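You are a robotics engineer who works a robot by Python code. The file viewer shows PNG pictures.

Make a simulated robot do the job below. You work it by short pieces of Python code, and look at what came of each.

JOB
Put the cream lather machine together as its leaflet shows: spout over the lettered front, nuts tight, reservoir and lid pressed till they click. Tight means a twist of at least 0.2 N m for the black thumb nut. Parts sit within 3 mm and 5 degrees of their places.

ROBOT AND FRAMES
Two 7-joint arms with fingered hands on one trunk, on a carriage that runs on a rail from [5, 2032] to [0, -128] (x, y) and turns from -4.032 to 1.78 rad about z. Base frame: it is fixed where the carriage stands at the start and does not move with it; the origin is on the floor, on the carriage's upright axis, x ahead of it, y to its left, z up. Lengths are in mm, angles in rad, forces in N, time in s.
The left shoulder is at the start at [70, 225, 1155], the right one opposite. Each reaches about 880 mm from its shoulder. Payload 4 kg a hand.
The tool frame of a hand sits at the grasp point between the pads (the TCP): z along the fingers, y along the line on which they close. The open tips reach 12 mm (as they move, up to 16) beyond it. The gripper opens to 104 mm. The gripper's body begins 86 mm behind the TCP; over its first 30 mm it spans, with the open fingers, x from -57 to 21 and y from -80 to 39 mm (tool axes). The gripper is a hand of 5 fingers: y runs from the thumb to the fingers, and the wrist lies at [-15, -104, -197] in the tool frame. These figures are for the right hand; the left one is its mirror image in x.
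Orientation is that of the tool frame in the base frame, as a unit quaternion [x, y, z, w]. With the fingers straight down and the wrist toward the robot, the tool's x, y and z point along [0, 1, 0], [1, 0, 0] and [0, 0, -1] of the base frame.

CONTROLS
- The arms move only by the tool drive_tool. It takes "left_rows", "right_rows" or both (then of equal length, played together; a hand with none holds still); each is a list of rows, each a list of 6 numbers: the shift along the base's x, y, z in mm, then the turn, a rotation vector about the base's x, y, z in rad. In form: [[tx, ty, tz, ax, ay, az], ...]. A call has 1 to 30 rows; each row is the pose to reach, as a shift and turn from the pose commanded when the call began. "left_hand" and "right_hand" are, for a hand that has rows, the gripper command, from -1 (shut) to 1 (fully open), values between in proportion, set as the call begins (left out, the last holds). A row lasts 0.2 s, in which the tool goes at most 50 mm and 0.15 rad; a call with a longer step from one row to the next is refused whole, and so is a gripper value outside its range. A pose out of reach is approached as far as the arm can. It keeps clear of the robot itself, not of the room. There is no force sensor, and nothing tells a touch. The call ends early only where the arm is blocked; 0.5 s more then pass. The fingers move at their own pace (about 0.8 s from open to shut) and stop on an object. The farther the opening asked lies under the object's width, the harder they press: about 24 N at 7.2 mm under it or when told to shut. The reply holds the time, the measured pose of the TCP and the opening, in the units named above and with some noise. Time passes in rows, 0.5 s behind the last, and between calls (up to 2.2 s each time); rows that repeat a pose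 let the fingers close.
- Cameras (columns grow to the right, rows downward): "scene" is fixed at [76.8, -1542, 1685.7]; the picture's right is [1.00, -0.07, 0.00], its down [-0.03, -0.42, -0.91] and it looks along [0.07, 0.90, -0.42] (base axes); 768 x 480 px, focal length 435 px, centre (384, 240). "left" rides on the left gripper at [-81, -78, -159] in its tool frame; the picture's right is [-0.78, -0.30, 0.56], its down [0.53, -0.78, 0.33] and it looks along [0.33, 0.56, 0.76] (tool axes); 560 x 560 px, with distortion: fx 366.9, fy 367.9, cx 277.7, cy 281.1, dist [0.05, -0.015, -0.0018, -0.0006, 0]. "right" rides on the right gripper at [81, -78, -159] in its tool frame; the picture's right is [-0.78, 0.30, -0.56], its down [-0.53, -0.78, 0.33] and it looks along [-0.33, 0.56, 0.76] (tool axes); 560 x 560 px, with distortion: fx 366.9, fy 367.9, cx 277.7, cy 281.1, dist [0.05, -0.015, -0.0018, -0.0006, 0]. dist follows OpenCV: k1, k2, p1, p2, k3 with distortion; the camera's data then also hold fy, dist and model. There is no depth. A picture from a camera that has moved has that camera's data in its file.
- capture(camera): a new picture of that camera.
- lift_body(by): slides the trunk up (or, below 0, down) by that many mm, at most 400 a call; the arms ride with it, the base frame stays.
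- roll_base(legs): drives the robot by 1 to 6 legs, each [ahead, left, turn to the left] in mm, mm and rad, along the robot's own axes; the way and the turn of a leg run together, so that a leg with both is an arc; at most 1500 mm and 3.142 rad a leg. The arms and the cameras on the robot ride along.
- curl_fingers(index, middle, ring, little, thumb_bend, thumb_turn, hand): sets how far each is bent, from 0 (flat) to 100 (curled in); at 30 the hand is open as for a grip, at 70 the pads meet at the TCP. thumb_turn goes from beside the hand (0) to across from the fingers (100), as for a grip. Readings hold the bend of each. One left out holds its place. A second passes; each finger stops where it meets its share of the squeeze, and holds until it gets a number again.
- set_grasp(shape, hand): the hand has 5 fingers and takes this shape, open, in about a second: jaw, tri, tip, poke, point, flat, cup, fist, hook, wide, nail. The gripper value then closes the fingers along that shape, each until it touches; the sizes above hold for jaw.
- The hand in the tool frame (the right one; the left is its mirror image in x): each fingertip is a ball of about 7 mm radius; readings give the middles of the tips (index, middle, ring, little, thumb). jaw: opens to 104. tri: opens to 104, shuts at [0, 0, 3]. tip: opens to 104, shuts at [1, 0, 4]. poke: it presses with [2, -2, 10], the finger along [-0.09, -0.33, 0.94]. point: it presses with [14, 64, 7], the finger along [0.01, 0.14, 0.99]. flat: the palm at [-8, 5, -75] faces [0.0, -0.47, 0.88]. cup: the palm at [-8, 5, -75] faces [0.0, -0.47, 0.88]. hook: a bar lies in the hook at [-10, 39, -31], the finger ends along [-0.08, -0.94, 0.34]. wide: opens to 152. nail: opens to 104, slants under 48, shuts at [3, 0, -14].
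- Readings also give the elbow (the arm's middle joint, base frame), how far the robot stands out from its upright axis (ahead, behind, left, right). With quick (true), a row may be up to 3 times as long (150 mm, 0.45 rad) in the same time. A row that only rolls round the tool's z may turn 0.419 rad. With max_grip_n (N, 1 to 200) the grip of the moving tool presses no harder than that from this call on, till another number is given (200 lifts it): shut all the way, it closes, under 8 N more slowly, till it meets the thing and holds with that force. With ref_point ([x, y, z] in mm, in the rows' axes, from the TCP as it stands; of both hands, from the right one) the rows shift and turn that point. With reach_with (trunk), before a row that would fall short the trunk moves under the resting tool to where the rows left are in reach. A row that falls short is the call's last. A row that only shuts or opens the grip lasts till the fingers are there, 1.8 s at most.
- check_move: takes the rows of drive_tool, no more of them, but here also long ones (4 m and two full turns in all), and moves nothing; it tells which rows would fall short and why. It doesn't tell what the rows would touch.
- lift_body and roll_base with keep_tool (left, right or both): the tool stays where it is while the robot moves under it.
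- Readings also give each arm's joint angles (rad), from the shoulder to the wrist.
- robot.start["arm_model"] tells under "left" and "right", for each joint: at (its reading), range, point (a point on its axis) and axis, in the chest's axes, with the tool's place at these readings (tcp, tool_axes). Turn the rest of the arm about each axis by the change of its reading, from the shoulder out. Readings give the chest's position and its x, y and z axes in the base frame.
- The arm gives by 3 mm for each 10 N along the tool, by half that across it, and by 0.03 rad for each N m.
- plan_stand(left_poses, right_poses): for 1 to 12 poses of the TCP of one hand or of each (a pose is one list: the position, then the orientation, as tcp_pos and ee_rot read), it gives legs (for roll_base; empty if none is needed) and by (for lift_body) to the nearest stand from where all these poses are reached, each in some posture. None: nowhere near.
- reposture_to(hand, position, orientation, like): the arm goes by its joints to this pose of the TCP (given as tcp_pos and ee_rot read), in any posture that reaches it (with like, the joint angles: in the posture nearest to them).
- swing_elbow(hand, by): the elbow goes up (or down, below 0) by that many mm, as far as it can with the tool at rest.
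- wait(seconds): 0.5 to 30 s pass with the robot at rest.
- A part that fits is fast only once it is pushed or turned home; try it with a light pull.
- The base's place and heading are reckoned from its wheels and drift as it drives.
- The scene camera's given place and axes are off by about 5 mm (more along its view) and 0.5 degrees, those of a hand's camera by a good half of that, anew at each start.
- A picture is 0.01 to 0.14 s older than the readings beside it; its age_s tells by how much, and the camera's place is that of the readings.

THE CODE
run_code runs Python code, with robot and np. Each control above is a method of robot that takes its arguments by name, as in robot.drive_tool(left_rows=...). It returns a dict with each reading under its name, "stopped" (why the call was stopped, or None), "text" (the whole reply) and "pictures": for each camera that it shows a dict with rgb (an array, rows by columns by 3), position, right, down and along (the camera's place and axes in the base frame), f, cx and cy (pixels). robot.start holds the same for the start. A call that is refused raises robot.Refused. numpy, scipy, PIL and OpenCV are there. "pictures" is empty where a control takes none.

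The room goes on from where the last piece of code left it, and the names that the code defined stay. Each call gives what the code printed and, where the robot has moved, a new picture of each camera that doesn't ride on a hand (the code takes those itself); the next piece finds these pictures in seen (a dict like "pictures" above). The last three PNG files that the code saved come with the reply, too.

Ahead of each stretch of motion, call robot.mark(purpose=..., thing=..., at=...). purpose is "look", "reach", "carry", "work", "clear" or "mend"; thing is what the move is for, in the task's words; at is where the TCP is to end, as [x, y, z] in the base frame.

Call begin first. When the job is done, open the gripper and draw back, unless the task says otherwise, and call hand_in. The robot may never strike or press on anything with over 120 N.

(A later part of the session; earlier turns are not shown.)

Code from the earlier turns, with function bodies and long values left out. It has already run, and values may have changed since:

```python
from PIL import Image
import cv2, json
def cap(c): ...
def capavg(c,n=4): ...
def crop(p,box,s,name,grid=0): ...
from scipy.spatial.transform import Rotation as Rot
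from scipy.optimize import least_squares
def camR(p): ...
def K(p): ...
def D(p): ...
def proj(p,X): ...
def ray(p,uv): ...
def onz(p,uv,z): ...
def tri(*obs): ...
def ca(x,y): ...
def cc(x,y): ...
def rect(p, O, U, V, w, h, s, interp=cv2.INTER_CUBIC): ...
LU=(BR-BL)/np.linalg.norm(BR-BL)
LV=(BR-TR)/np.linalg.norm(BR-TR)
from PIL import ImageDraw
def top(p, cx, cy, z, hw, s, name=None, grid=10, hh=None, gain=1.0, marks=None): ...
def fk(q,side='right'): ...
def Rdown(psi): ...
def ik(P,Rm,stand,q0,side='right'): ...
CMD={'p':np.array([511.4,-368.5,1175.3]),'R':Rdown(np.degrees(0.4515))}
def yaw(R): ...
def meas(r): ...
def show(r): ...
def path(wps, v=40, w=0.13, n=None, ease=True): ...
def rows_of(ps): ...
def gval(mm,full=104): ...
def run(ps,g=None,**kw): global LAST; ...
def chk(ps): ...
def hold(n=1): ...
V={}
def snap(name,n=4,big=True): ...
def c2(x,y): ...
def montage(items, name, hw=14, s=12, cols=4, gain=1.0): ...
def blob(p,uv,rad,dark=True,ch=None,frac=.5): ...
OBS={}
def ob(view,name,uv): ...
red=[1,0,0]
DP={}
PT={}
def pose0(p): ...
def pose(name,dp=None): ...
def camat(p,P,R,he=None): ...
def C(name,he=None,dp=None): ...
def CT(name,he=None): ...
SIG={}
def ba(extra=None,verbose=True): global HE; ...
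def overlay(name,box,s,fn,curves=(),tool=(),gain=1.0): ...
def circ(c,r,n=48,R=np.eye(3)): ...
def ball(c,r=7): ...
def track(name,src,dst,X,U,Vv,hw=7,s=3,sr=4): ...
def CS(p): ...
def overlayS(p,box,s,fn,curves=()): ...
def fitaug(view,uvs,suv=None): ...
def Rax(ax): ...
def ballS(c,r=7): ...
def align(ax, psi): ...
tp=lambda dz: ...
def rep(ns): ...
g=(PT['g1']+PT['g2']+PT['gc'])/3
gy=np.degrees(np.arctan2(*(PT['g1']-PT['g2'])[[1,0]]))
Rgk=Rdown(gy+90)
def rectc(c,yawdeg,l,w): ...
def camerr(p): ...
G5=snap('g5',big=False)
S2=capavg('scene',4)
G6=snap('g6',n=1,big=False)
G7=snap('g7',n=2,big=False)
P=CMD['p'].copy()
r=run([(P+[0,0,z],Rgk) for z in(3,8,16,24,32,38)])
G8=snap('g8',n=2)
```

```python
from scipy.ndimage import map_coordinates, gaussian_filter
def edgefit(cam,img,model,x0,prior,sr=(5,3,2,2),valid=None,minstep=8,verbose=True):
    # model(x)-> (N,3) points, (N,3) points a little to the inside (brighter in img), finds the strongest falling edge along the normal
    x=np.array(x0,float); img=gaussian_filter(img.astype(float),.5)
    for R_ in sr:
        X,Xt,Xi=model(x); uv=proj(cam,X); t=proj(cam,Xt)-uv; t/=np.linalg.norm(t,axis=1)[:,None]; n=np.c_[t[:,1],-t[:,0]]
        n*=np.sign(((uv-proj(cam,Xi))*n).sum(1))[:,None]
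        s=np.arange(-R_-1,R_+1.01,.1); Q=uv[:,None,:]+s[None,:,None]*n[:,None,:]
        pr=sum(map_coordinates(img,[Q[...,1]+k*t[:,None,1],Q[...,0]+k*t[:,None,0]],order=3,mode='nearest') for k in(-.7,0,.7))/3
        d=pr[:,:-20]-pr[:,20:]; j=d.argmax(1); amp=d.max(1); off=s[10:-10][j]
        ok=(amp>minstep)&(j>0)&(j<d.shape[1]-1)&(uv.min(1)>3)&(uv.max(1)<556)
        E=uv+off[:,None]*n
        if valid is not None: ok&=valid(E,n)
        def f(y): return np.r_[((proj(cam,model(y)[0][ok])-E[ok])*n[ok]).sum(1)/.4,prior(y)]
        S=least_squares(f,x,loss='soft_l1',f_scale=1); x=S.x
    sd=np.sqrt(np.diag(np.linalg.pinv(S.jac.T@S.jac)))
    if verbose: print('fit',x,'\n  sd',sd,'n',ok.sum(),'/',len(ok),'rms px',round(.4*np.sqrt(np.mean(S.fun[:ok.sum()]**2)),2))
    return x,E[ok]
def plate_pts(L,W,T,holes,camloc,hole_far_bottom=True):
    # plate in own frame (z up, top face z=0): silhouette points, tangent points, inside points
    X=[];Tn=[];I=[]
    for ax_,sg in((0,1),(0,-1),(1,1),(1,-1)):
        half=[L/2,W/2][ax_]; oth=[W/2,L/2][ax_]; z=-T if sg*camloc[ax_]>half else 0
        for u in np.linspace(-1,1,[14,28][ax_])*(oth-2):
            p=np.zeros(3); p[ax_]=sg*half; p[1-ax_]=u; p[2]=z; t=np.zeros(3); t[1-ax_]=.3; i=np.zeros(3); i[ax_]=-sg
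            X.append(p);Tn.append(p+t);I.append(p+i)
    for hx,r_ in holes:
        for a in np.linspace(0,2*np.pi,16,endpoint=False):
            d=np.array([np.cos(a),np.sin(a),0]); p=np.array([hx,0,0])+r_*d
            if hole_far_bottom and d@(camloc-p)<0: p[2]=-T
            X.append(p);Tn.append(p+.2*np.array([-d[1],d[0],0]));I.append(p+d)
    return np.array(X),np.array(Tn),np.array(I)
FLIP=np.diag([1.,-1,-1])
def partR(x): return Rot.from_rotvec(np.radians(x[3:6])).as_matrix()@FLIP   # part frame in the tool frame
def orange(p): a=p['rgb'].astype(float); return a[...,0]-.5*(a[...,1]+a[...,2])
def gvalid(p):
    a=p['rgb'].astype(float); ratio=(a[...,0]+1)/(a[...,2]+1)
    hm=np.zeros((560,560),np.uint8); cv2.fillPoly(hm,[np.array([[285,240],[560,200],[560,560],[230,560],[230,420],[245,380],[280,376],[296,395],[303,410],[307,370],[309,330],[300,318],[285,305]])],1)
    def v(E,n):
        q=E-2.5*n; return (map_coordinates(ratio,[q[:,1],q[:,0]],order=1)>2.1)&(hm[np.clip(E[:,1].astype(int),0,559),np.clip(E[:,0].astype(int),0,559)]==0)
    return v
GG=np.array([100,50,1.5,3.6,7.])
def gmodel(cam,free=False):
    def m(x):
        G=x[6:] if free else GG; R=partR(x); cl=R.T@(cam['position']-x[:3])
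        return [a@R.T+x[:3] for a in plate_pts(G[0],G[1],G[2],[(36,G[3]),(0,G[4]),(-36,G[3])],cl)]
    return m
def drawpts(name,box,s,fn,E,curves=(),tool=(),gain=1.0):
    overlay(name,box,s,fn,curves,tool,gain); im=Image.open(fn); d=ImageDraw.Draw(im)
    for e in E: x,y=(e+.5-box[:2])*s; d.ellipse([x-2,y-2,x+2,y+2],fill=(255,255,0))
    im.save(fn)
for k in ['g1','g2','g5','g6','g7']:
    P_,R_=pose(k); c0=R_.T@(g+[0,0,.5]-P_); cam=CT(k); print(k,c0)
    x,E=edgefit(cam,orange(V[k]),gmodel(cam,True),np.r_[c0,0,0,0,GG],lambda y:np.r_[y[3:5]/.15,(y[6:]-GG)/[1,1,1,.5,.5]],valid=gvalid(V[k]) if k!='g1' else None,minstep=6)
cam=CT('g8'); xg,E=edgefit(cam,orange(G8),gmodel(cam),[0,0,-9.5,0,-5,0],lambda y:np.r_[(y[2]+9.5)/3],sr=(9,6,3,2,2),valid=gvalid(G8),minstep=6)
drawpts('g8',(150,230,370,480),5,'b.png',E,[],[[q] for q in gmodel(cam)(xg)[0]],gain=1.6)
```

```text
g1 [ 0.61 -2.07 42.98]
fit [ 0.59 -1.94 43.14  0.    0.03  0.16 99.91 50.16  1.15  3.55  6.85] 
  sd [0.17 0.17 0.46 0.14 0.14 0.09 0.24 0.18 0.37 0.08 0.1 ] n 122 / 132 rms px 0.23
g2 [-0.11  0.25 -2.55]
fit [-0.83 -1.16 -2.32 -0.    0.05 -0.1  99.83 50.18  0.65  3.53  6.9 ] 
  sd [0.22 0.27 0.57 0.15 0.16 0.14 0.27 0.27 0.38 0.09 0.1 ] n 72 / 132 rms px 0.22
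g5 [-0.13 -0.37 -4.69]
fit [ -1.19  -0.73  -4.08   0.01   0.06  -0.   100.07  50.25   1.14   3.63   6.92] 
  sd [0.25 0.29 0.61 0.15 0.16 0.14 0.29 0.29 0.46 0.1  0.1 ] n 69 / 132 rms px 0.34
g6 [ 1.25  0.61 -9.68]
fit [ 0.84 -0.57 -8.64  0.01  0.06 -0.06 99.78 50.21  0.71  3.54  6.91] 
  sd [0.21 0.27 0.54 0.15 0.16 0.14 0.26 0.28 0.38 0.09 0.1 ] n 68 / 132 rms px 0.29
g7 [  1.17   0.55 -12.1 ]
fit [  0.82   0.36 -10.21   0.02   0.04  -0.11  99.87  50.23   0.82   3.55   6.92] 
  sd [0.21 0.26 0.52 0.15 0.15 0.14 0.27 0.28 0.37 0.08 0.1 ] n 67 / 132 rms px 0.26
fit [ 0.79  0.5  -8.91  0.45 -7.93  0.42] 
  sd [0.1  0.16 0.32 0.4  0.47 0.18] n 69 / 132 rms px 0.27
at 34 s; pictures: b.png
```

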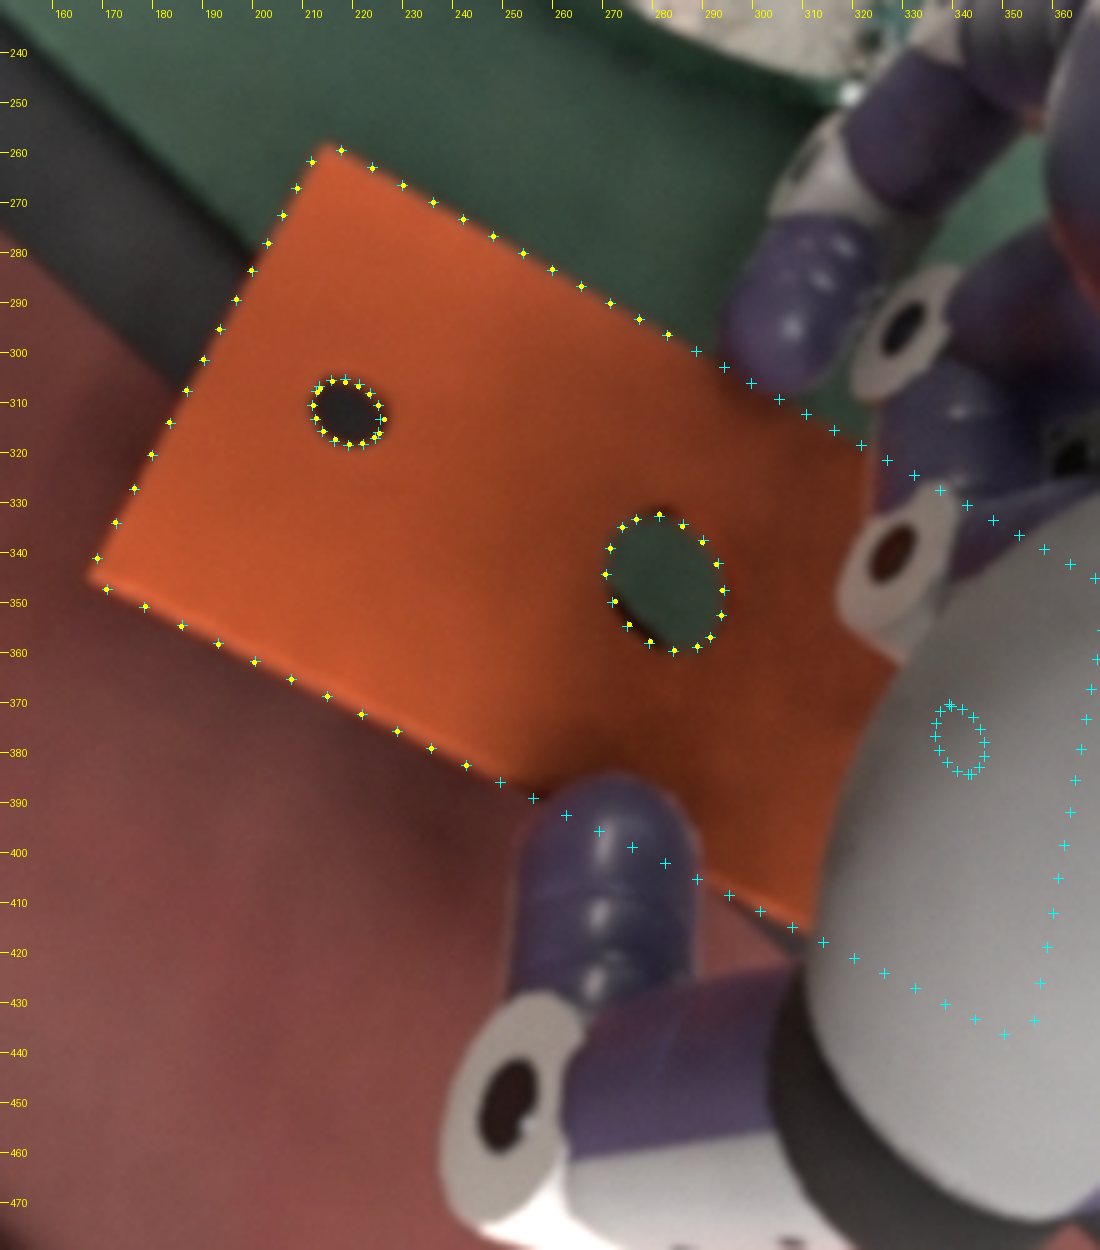

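```python
GG=np.array([100,50.15,1.0,3.55,6.92])
gray=lambda p:p['rgb'].astype(float).mean(2)
def cyl_pts(c,r_,z0,z1,campos,n=10,inward=False):
    d=np.array([c[0]-campos[0],c[1]-campos[1],0.]); L=np.linalg.norm(d); d/=L; u=np.array([-d[1],d[0],0]); X=[];T=[];I=[]
    for sg in(1,-1):
        e=sg*u*np.sqrt(1-(r_/L)**2)-d*r_/L
        for z in np.linspace(z0,z1,n): p=np.array([c[0],c[1],z])+r_*e; X.append(p);T.append(p+[0,0,.3]);I.append(p+(-e if inward else e)*.5)
    return np.array(X),np.array(T),np.array(I)
def circ_pts(c,r_,inward,n=32,a0=0,a1=2*np.pi):
    a=np.linspace(a0,a1,n,endpoint=False); d=np.c_[np.cos(a),np.sin(a),0*a]; X=np.array(c)+r_*d
    return X,X+.2*np.c_[-d[:,1],d[:,0],0*a],X+(-d if inward else d)*.5
def line_pts(a,b,inside,n=24):
    a=np.array(a,float);b=np.array(b,float); X=a+np.linspace(0,1,n)[:,None]*(b-a); return X,X+.3*(b-a)/np.linalg.norm(b-a),X+np.array(inside)*.5
SE={}
for v,n,z0,z1 in [('aug4','s1',907,927),('aug5','s1',907,928),('aug6','s1',907,928),('g0','s1',907,927),('g0','s2',907,925),('aug5','s2',906,916),('R1','s2',908,925),('R0','s2',908,925)]:
    cam=C(v); c=PT[n]; d=c[:2]-cam['position'][:2]; d/=np.linalg.norm(d); u=np.array([-d[1],d[0]])
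    x,E=edgefit(cam,gray(V[v]),lambda x:cyl_pts(c[:2]+x[0]*u,x[1],z0,z1,cam['position']),[0,3],lambda y:np.r_[y[0]/5],sr=(3,2,2),verbose=False)
    SE[(v,n)]=(u,u@c[:2]+x[0]); print(v,n,'u',u,'offset,r',x,len(E))
blue=lambda p:p['rgb'].astype(float)@[1,0,-1.]
for v in ['aug4','aug5','g0','R1']:
    cam=C(v); x,E=edgefit(cam,blue(V[v]),lambda x:circ_pts([x[0],x[1],902.6],x[2],False),[593,-592.7,17],lambda y:np.r_[y[2]-17],sr=(3,2,2),minstep=6,verbose=False); print(v,'ring',x,len(E))
for v in ['aug4','aug5','aug6','g0b']:
    cam=C(v); FL,BLc,FR=PT['boxFL'],PT['boxBL'],PT['boxFR']; out=[]
    for a,b_,ins in [(FL,BLc,[0,-1,0]),(FL,FR,[1,0,0])]:
        def m(x):
            e=(b_-a)*[1,1,0]; nn=np.array([-e[1],e[0],0])/np.linalg.norm(e); A_=np.r_[a[:2],902.3]; return line_pts(A_+.06*e+x[0]*nn,A_+.94*e+x[1]*nn,ins)
        x,E=edgefit(cam,gray(V[v]),m,[0,0],lambda y:y/5,sr=(4,2,2),verbose=False); X=m(x)[0]; out.append((round(np.degrees(np.arctan2(*(X[-1]-X[0])[[1,0]])),2),x.round(2).tolist(),len(E)))
    print(v,out)
```

```text
aug4 s1 u [0.61 0.79] offset,r [0.11 2.84] 20
aug5 s1 u [0.63 0.77] offset,r [0.05 2.89] 20
aug6 s1 u [0.63 0.78] offset,r [0.08 2.99] 20
g0 s1 u [-0.22  0.98] offset,r [0.29 2.94] 19
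g0 s2 u [0.43 0.9 ] offset,r [0.05 2.76] 20
aug5 s2 u [0.9  0.44] offset,r [-0.87  2.78] 20
R1 s2 u [0.86 0.51] offset,r [-0.4   2.66] 20
R0 s2 u [0.65 0.76] offset,r [-0.42  2.55] 20
aug4 ring [ 592.79 -592.58   17.51] 22
aug5 ring [ 592.75 -592.52   17.48] 23
g0 ring [ 593.34 -592.79   17.4 ] 30
R1 ring [ 593.24 -592.92   17.33] 32
aug4 [(np.float64(-11.37), [0.82, -0.02], 24), (np.float64(-101.15), [-0.31, -0.42], 24)]
aug5 [(np.float64(-11.52), [1.14, -0.06], 23), (np.float64(-101.28), [-0.21, -0.55], 24)]
aug6 [(np.float64(-11.52), [1.14, -0.06], 23), (np.float64(-101.61), [0.36, -0.55], 24)]
g0b [(np.float64(-11.29), [1.63, 0.96], 24), (np.float64(-101.31), [0.12, -0.28], 24)]
at 34 s; pictures: none, as the robot has not moved
```

```python
MC=np.array([592.95,-592.6,902.3]); MY=-11.38; ZS=932.7
mx=np.array([np.cos(np.radians(MY)),np.sin(np.radians(MY)),0]); my=np.array([-mx[1],mx[0],0])
ST1=MC+36*my; ST2=MC-36*my
def handfor(x,pos,psi=None,Rp=None):
    Rp=Rdown(MY if psi is None else psi)@FLIP if Rp is None else Rp
    R=Rp@partR(x).T; return np.array(pos)-R@x[:3],R
bias=np.array([-.3,-.4,-.2])
Pt,Rt=handfor(xg,[MC[0],MC[1],ZS+10]); Pt=Pt-bias
mid=lambda psi:handfor(xg,[0,0,0],psi)[1]
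ps=path([([720,-185,890],mid(98)),([665,-380,975],mid(50)),([603,-560,975],mid(-3)),(Pt+[0,0,14],Rt),(Pt,Rt)],v=34,w=.11); print(len(ps)); chk(ps)
r=run(ps)
G9=snap('g9')
cam=CT('g9'); xg,E=edgefit(cam,orange(G9),gmodel(cam),xg,lambda y:np.r_[(y[2]+9)/3],sr=(9,6,3,2,2),valid=gvalid(G9),minstep=6)
def studs(): return [circ(s+[0,0,z],3) for s in(ST1,ST2) for z in(0,30.4)]
drawpts('g9',(130,230,370,480),5,'b.png',E,studs(),[[q] for q in gmodel(cam)(xg)[0]],gain=1.2)
```

```text
22
every row is in reach
right fingertips at the last pose, as now bent (base frame): [[622.0, -599.0, 948.0], [586.0, -608.0, 988.0], [580.0, -624.0, 993.0], [578.0, -635.0, 998.0], [564.0, -587.0, 948.0]]
t 38.8 stop None tcp [ 591.7 -591.   933.8] err [-1.22  0.68 -0.16] rot err mrad [-3.69  2.12 -1.73] yaw -11.1 open 43.7
  tips [[1.1, 30.4, -14.4], [-9.1, -2.8, -56.3], [-25.2, -6.1, -64.1], [-36.0, -6.8, -70.6], [1.7, -29.3, -15.7]] q [-0.377, 0.841, 1.108, 1.768, 0.946, -1.513, 0.143] elbow [215.0, -567.6, 952.7] chest z 1156.3
fit [  0.84   0.19  -9.61   1.93 -15.83   1.53] 
  sd [0.11 0.2  0.38 0.44 0.61 0.21] n 66 / 132 rms px 0.67
at 39 s; pictures: scene, a.png, b.png
```

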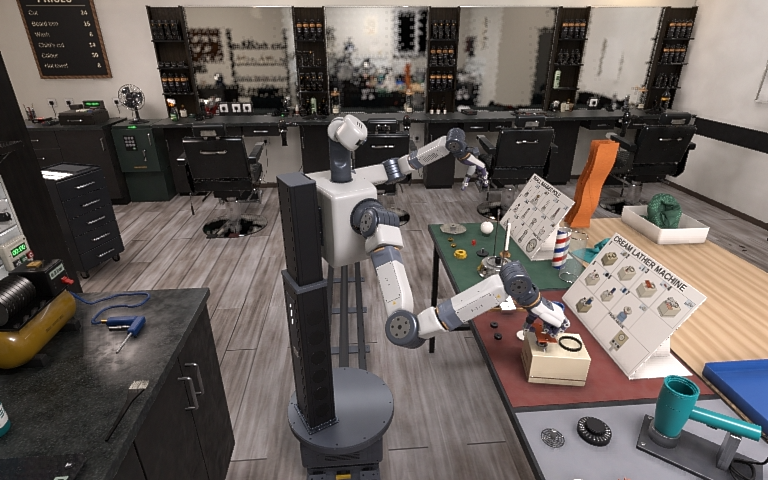

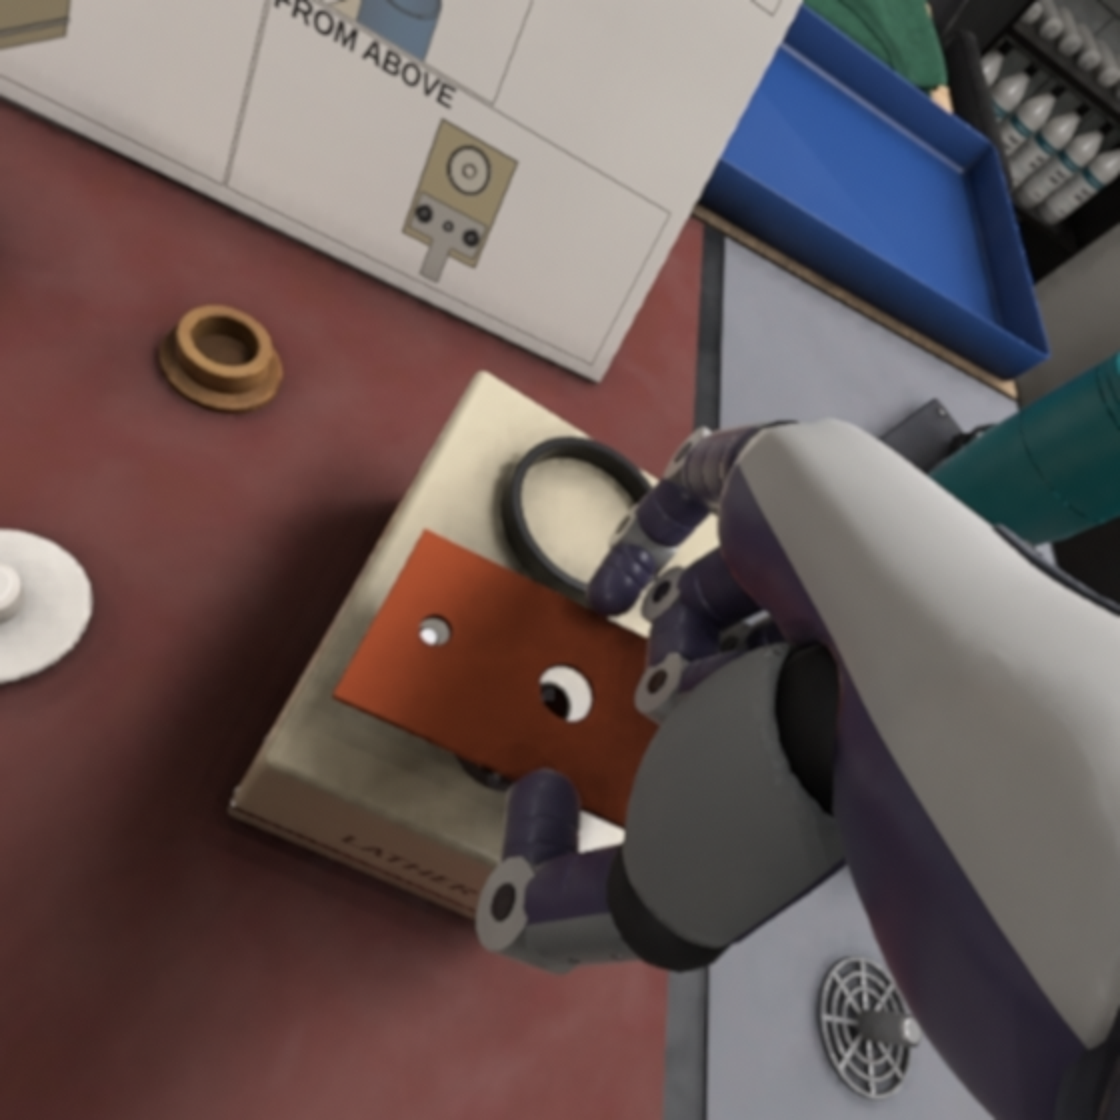

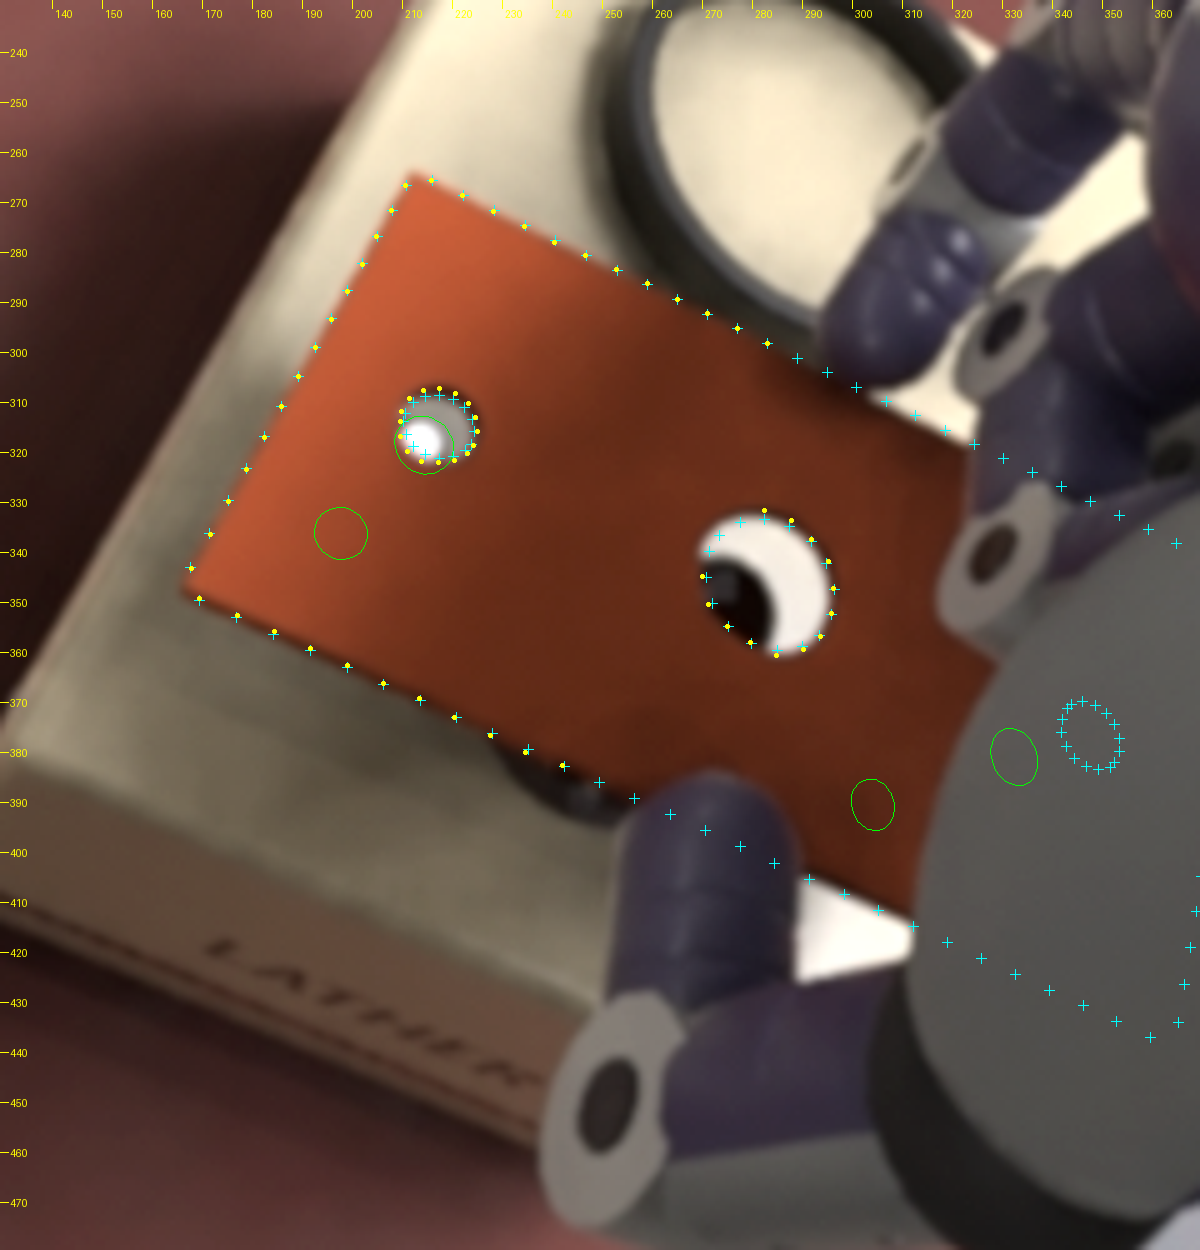

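```python
def edgefit(cam,img,model,x0,prior,sr=(5,3,2,2),valid=None,minstep=8,verbose=True):
    x=np.array(x0,float); col=img.ndim==3; chans=[gaussian_filter(c.astype(float),.5) for c in (np.moveaxis(img,2,0) if col else [img])]
    for R_ in sr:
        X,Xt,Xi=model(x); uv=proj(cam,X); t=proj(cam,Xt)-uv; t/=np.linalg.norm(t,axis=1)[:,None]; n=np.c_[t[:,1],-t[:,0]]
        n*=np.sign(((uv-proj(cam,Xi))*n).sum(1))[:,None]
        s=np.arange(-R_-1,R_+1.01,.1); Q=uv[:,None,:]+s[None,:,None]*n[:,None,:]
        prs=[sum(map_coordinates(im,[Q[...,1]+k*t[:,None,1],Q[...,0]+k*t[:,None,0]],order=3,mode='nearest') for k in(-.7,0,.7))/3 for im in chans]
        ds=[pr[:,:-20]-pr[:,20:] for pr in prs]; d=np.sqrt(sum(q*q for q in ds)) if col else ds[0]
        j=d.argmax(1); amp=d.max(1); off=s[10:-10][j]
        ok=(amp>minstep)&(j>0)&(j<d.shape[1]-1)&(uv.min(1)>3)&(uv.max(1)<556)
        E=uv+off[:,None]*n
        if valid is not None: ok&=valid(E,n)
        def f(y): return np.r_[((proj(cam,model(y)[0][ok])-E[ok])*n[ok]).sum(1)/.4,prior(y)]
        S=least_squares(f,x,loss='soft_l1',f_scale=1); x=S.x
    sd=np.sqrt(np.diag(np.linalg.pinv(S.jac.T@S.jac)))
    if verbose: print('fit',x,'\n  sd',sd,'n',ok.sum(),'/',len(ok),'rms px',round(.4*np.sqrt(np.mean(S.fun[:ok.sum()]**2)),2))
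    return x,E[ok]
G9b=snap('g9b',big=False); cam=CT('g9')
for p in (G9,G9b): xg,E=edgefit(cam,p['rgb'],gmodel(cam),xg,lambda y:np.r_[(y[2]+9)/1,(y[3]-.5)/1],sr=(3,2,2),valid=gvalid(p),minstep=8)
# camera pose from fixed marks
def locate(v,extra=(),src=('aug6','aug5','aug4')):
    for n in ['Lfrom','Lfa','Llid','Li7','Lfin']:
        s=[k for k in src+('aug1',) if (k,n) in OBS]
        if s: track(n,s[0],v,PT[n],LU,LV,hw=11,sr=5)
    ks=[k for k in OBS if k[0]==v and k[1] in PT]; X=np.array([PT[k[1]] for k in ks]+[e[0] for e in extra]); U=np.array([OBS[k] for k in ks]+[e[1] for e in extra]); sg=np.array([SIG.get(k,SIG.get(k[1],.3)) for k in ks]+[e[2] for e in extra])
    S=least_squares(lambda d:np.r_[((proj(C(v,dp=d),X)-U)/sg[:,None]).ravel(),d/np.array([.8,.8,.8,2,2,2])],np.zeros(6),loss='soft_l1',f_scale=2); DP[v]=S.x
    print(v,'dp',S.x,'pose-cmd',pose(v)[0]-V[v]['cmd'][0],Rot.from_matrix(pose(v)[1]@V[v]['cmd'][1].T).as_rotvec()*1e3,'res',dict(zip([k[1] for k in ks]+['x%d'%i for i in range(len(extra))],(proj(C(v),X)-U).round(1).tolist())))
# the lettering on the front and the housing's far left corner as near marks
FR0=PT['boxFL']-mx*0.0
def fixmark(n,src,X):
    PT[n]=np.array(X); ob(src,n,proj(C(src),X)[0])
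fixmark('txt','aug6',PT['boxFL']-my*48+[0,0,-45]); fixmark('cBL','aug6',PT['boxBL'])
def nearmarks(v):
    track('txt','aug6',v,PT['txt'],-my,np.array([0,0,-1.]),hw=12,sr=4); track('cBL','aug6',v,PT['cBL'],mx,my,hw=6,sr=4)
nearmarks('g9b'); u=blob(G9b,(214,318),5,dark=False,frac=.3); print(u)
locate('g9b',[(ST1+[0,0,30.4],u,.5)])
def holes_world(v,x):
    P_,R_=pose(v); return [P_+R_@(x[:3]+partR(x)@[h,0,0]) for h in(36,0,-36)]
for h,s in zip(holes_world('g9b',xg),(ST1,MC,ST2)): print(h-s-[0,0,30.4])
drawpts('g9b',(160,250,330,420),7,'b.png',E,studs(),[[q] for q in gmodel(cam)(xg)[0]],gain=1.2)
S2=capavg('scene',4); P_,R_=pose('g9b'); overlayS(S2,(515,305,575,360),15,'a.png',[P_+(xg[:3]+rectc([0,0,0],0,100,50)@partR(xg).T)@R_.T])
```

```text
fit [  0.58   0.75  -8.12   0.44 -15.34   0.72] 
  sd [0.1  0.17 0.33 0.39 0.51 0.19] n 67 / 132 rms px 0.36
fit [  0.59   0.76  -8.15   0.42 -15.41   0.71] 
  sd [0.1  0.17 0.33 0.39 0.52 0.19] n 67 / 132 rms px 0.37
[214.03 317.5 ]
g9b dp [ 0.36 -0.79 -0.82 -4.25  1.11  0.61] pose-cmd [-0.12 -0.52 -0.88] [-6.1   2.16 -0.26] res {'txt': [0.6, -0.1], 'cBL': [-0.3, -0.4], 'Lfrom': [0.2, 0.3], 'x0': [-0.7, 0.5]}
[ 0.58 -0.58  3.63]
[ 0.44 -0.21  8.55]
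[ 0.3   0.16 13.46]
at 39 s; pictures: b.png, a.png
```

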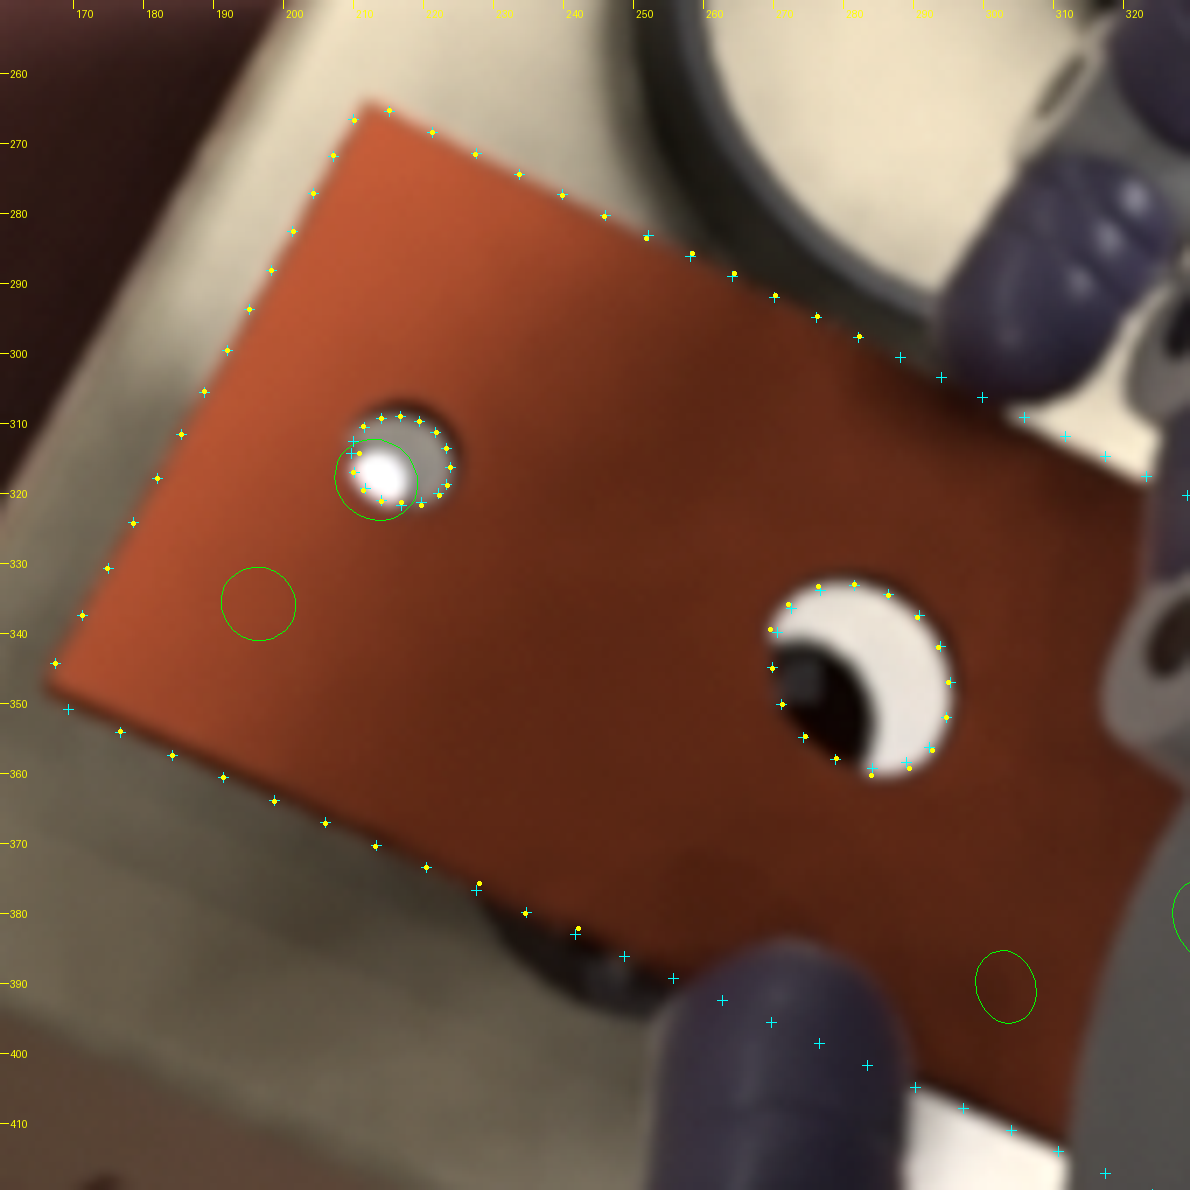

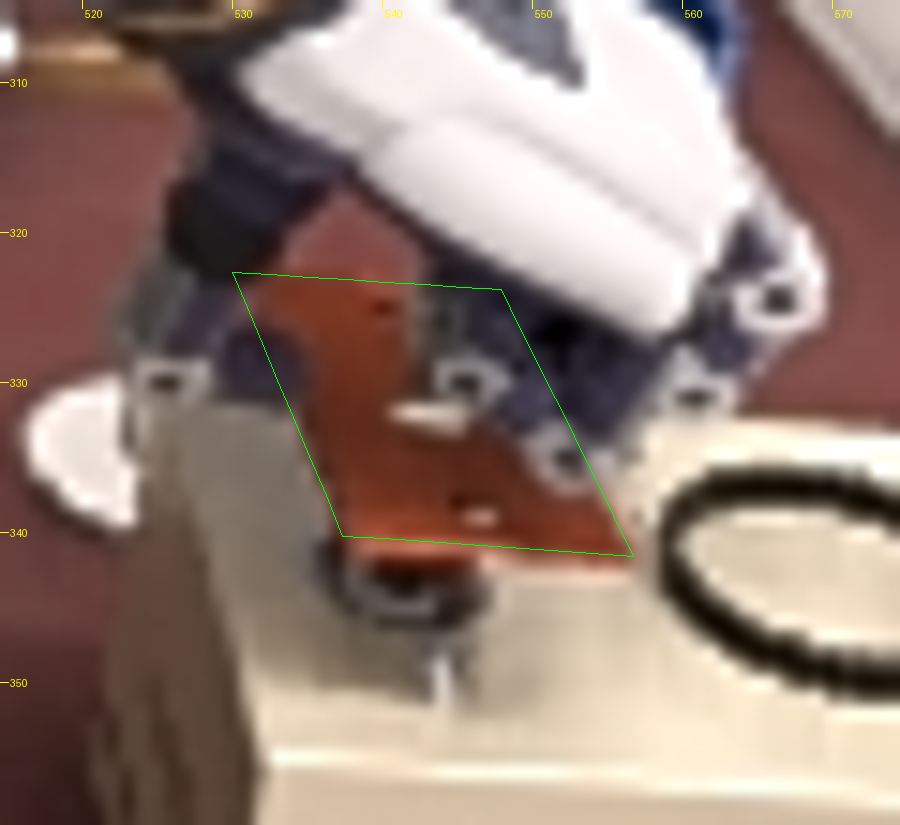

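```python
for k,x0 in [('g1',[.6,-1.9,43,0,0,0]),('g5',[-1.2,-.7,-4.1,0,0,0]),('g8',[.8,.5,-8.9,.4,-7.9,.4]),('g9b',xg)]:
    cam=CT(k); print(k)
    x,E=edgefit(cam,V[k]['rgb'],gmodel(cam,True),np.r_[x0,GG],lambda y:np.r_[(y[3]-.3)/.5,(y[6:]-[100,50,1.5,3.6,7])/[.05,.05,1,.5,.5]],sr=(2,2),valid=gvalid(V[k]) if k!='g1' else None,minstep=8)
for h,s in zip(holes_world('g9b',x),(ST1,MC,ST2)): print(h-s-[0,0,30.4])
```

```text
g1
fit [ 0.47 -1.9  43.37 -0.12  0.09  0.14 99.98 50.01  0.85  3.64  6.97] 
  sd [0.14 0.15 0.37 0.32 0.25 0.11 0.05 0.05 0.33 0.07 0.1 ] n 123 / 132 rms px 0.24
g5
fit [ -1.07  -0.86  -4.18   0.05   0.61  -0.13 100.    50.01   0.68   3.71   7.  ] 
  sd [0.21 0.25 0.39 0.36 0.45 0.18 0.05 0.05 0.46 0.1  0.11] n 68 / 132 rms px 0.44
g8
fit [  0.64   0.64  -8.67   0.45  -8.24   0.64 100.01  50.     1.83   3.68   7.01] 
  sd [0.1  0.16 0.29 0.37 0.45 0.18 0.05 0.05 0.33 0.09 0.09] n 68 / 132 rms px 0.3
g9b
fit [  0.61   0.92  -8.23   0.69 -15.52   0.77 100.    49.99   1.88   3.76   7.17] 
  sd [0.11 0.17 0.33 0.46 0.52 0.19 0.05 0.05 0.37 0.09 0.1 ] n 67 / 132 rms px 0.35
[ 0.75 -0.62  3.64]
[ 0.6  -0.24  8.63]
[ 0.45  0.15 13.61]
at 39 s; pictures: none, as the robot has not moved
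```

```python
GG=np.array([100,50,1.5,3.7,7.1])
def gfit(v,x0,sr=(4,3,2,2)):
    cam=CT(v); return edgefit(cam,V[v]['rgb'],gmodel(cam),x0,lambda y:np.r_[(y[2]+8.6)/.5,(y[3]-.5)/.5],sr=sr,valid=gvalid(V[v]),minstep=8)
xg,E=gfit('g9b',xg,(2,2))
def goal(v,x,pos,Rp=None):
    # command pose that puts the held part at pos, using the pose error seen in view v
    Pt,Rt=handfor(x,pos,Rp=Rp); P_,R_=pose(v); cp,cR=V[v]['cmd']
    return Pt-(P_-cp),(cR@R_.T)@Rt
Pt,Rt=goal('g9b',xg,[MC[0]+.05,MC[1]-.15,ZS+4.5])
r=run(path([(Pt,Rt)],v=4,w=.05))
G10=snap('g10',big=False); xg,E=gfit('g10',xg)
nearmarks('g10'); u=blob(G10,proj(C('g10'),ST1+[0,0,30.4])[0],5,dark=False,frac=.3); print(u)
locate('g10',[])
for h,s in zip(holes_world('g10',xg),(ST1,MC,ST2)): print(h-s-[0,0,30.4])
drawpts('g10',(160,250,330,420),7,'b.png',E,studs()+[circ(MC+[0,0,27],6)],[[q] for q in gmodel(cam)(xg)[0]],gain=1.2)
```

```text
fit [  0.64   0.78  -8.31   0.57 -15.41   0.74] 
  sd [0.09 0.14 0.28 0.32 0.49 0.18] n 67 / 132 rms px 0.35
t 40.1 stop None tcp [ 593.1 -591.4  929.8] err [ 0.35 -0.87 -0.09] rot err mrad [-1.67  3.01 -1.6 ] yaw -10.8 open 43.7
  tips [[1.1, 30.4, -14.4], [-9.1, -2.8, -56.3], [-25.2, -6.1, -64.1], [-36.0, -6.8, -70.6], [1.7, -29.3, -15.7]] q [-0.339, 0.808, 1.143, 1.703, 1.038, -1.51, 0.108] elbow [214.9, -560.0, 945.8] chest z 1156.3
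fit [  0.4    1.24  -7.54   2.19 -15.26   1.35] 
  sd [0.11 0.19 0.36 0.48 0.56 0.22] n 67 / 132 rms px 0.59
[214.84 318.09]
g10 dp [ 0.   -0.91 -0.26 -1.5   1.87  2.38] pose-cmd [ 0.14 -1.25 -0.3 ] [-2.34  3.37  1.58] res {'txt': [0.5, 0.1], 'cBL': [-0.9, -0.2], 'Lfrom': [-0.0, 0.3], 'Lfa': [0.1, -0.1]}
[ 0.96 -1.06  4.48]
[ 0.78 -1.02  4.27]
[ 0.6  -0.99  4.07]
at 40 s; pictures: scene, b.png
```

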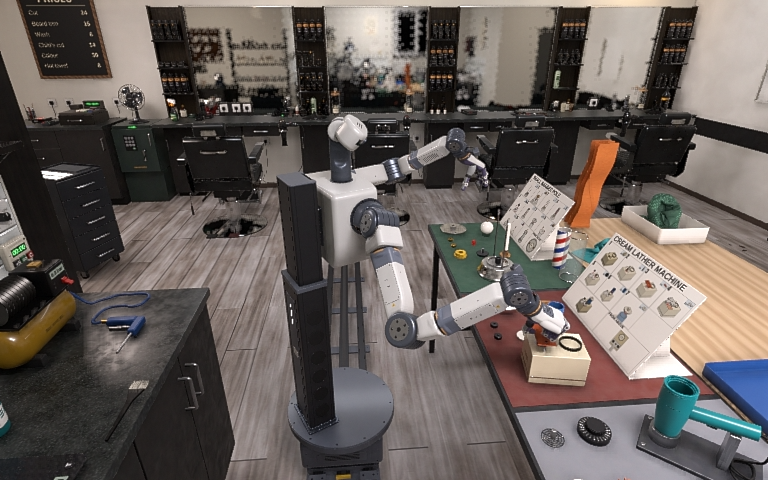

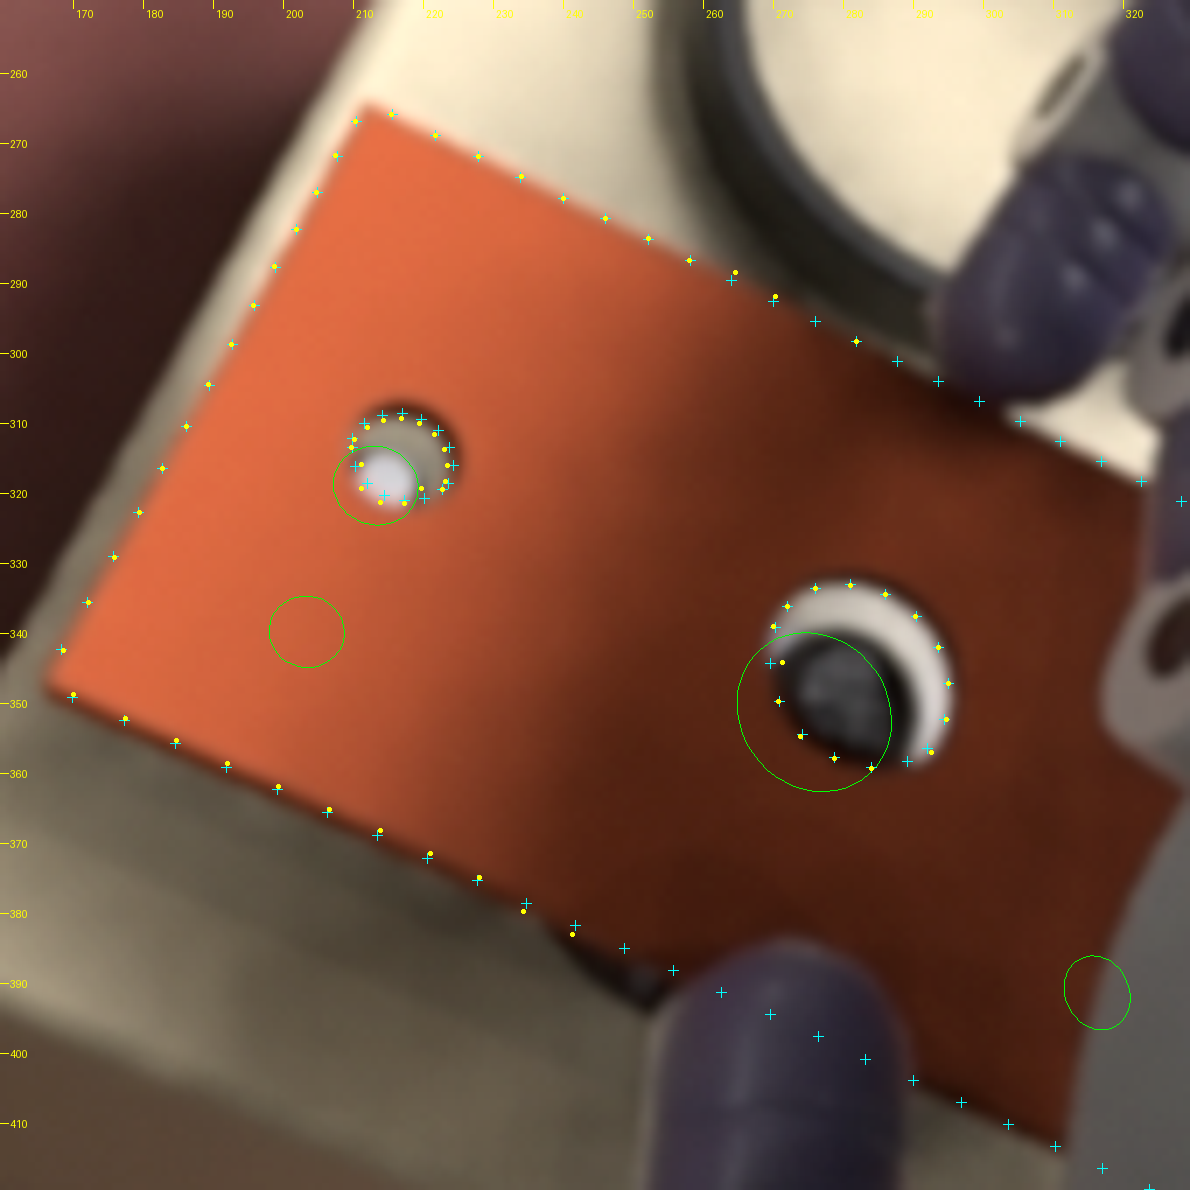

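```python
xg=np.array([.66,.72,-8.45,.5,-15.5,.7])
print(proj(CT('g10'),xg[:3]+partR(xg)@[36,0,-.75]),proj(C('g10'),ST1+[0,0,30.4]))
for v in ['g9b','g10']:
    P_,R_=pose(v); u=blob(V[v],(214.5,318),5,dark=False,frac=.4); print(u,'stud tip seen at',onz(C(v),u,ZS)-ST1)
    for h,s in zip(holes_world(v,xg),(ST1,MC,ST2)): print('  ',h-s-[0,0,30.4])
for v,uv in [('g0',(213.8,386.3)),('g10',(279,349.5)),('g9b',(272,350))]: print(v,'shaft top',[onz(C(v),uv,z)-MC for z in(929,931)])
print(tri((C('g0'),(213.8,386.3)),(C('g10'),(279,349.5))))
montage([(v,V[v],(216.5,316.5)) for v in ['g9b','g10']]+[(v,V[v],(280,348)) for v in ['g9b','g10']],'a.png',hw=16,s=14,cols=2,gain=1.5)
```

```text
[[216.79 315.39]] [[213.21 318.86]]
[214.04 317.5 ] stud tip seen at [ 0.38 -0.3  30.4 ]
   [ 0.53 -0.55  3.88]
   [ 0.4  -0.18  8.85]
   [ 0.28  0.2  13.82]
[214.8  318.07] stud tip seen at [ 0.63 -0.67 30.4 ]
   [ 0.18 -0.9   5.28]
   [ 0.27 -0.92  5.22]
   [ 0.35 -0.93  5.15]
g0 shaft top [array([ 1.62, -1.98, 26.7 ]), array([ 0.69, -1.87, 28.7 ])]
g10 shaft top [array([ 1.35, -1.61, 26.7 ]), array([ 0.53, -1.02, 28.7 ])]
g9b shaft top [array([ 1.34,  0.15, 26.7 ]), array([ 0.56,  1.  , 28.7 ])]
(array([ 594.95, -594.61,  927.82]), array([0.15, 0.15]))
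at 40 s; pictures: a.png
```

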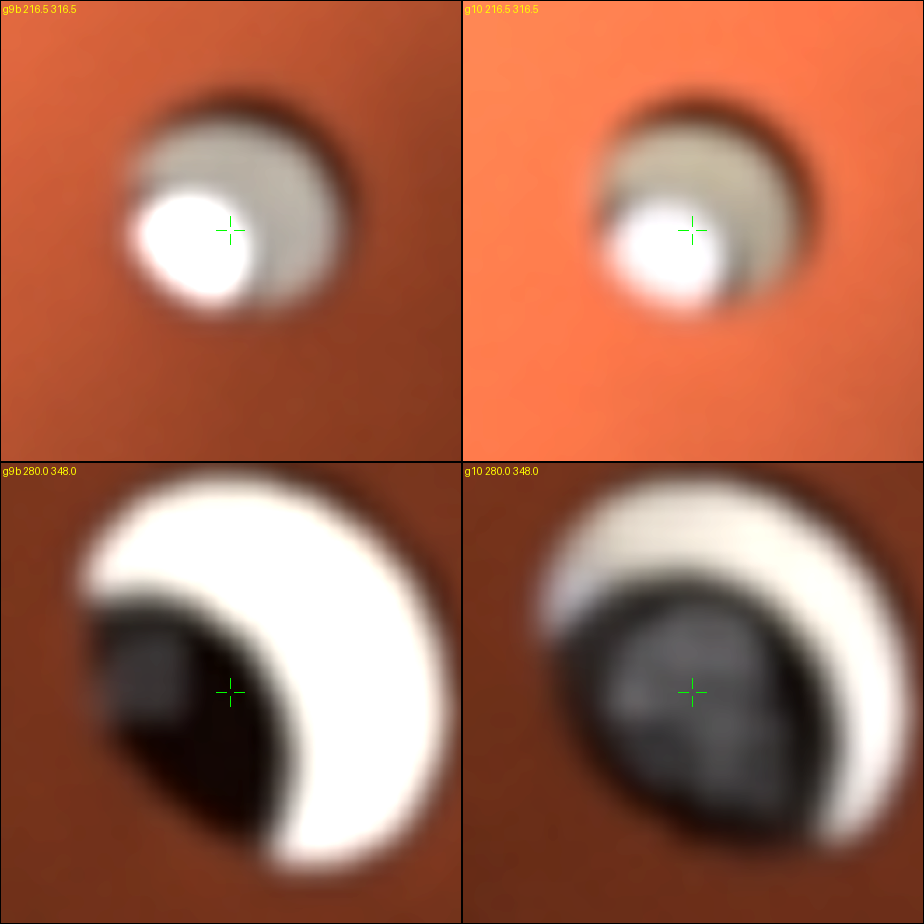

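```python
P=CMD['p']+[.1,.3,0]; Rt=CMD['R']
r=run([(P+[0,0,-z],Rt) for z in(1.5,3,4.5,6,7.5,9,10.5)])
G11=snap('g11',big=False); x11,E=gfit('g11',xg)
nearmarks('g11'); locate('g11',[])
for h,s in zip(holes_world('g11',x11),(ST1,MC,ST2)): print(h-s-[0,0,30.4])
drawpts('g11',(160,250,330,420),7,'b.png',E,studs(),[[q] for q in gmodel(cam)(xg)[0]],gain=1.2)
S2=capavg('scene',4); P_,R_=pose('g11'); overlayS(S2,(515,305,575,360),15,'a.png',[])
```

```text
t 41.8 stop None tcp [ 593.  -591.   918.1] err [ 0.15 -0.77 -1.29] rot err mrad [-1.67  3.01 -1.6 ] yaw -10.8 open 43.7
  tips [[1.1, 30.4, -14.4], [-9.1, -2.8, -56.3], [-25.3, -5.0, -64.0], [-36.0, -6.8, -70.6], [1.6, -29.4, -14.9]] q [-0.339, 0.791, 1.131, 1.702, 1.031, -1.489, 0.096] elbow [213.7, -558.9, 941.6] chest z 1156.3
fit [ -0.22   1.4   -6.86   2.21 -14.27   0.33] 
  sd [0.12 0.19 0.43 0.45 0.66 0.2 ] n 60 / 132 rms px 0.62
g11 dp [ 0.01 -0.75  0.11 -0.52  0.88  3.05] pose-cmd [ 0.08 -1.06 -0.4 ] [-1.36  2.38  2.25] res {'txt': [0.5, 0.1], 'cBL': [-1.0, -0.1], 'Lfrom': [0.0, 0.5], 'Lfa': [0.1, -0.3]}
[ 0.44 -0.88 -6.27]
[ 0.9  -0.96 -7.15]
[ 1.37 -1.04 -8.03]
at 42 s; pictures: scene, b.png, a.png
```

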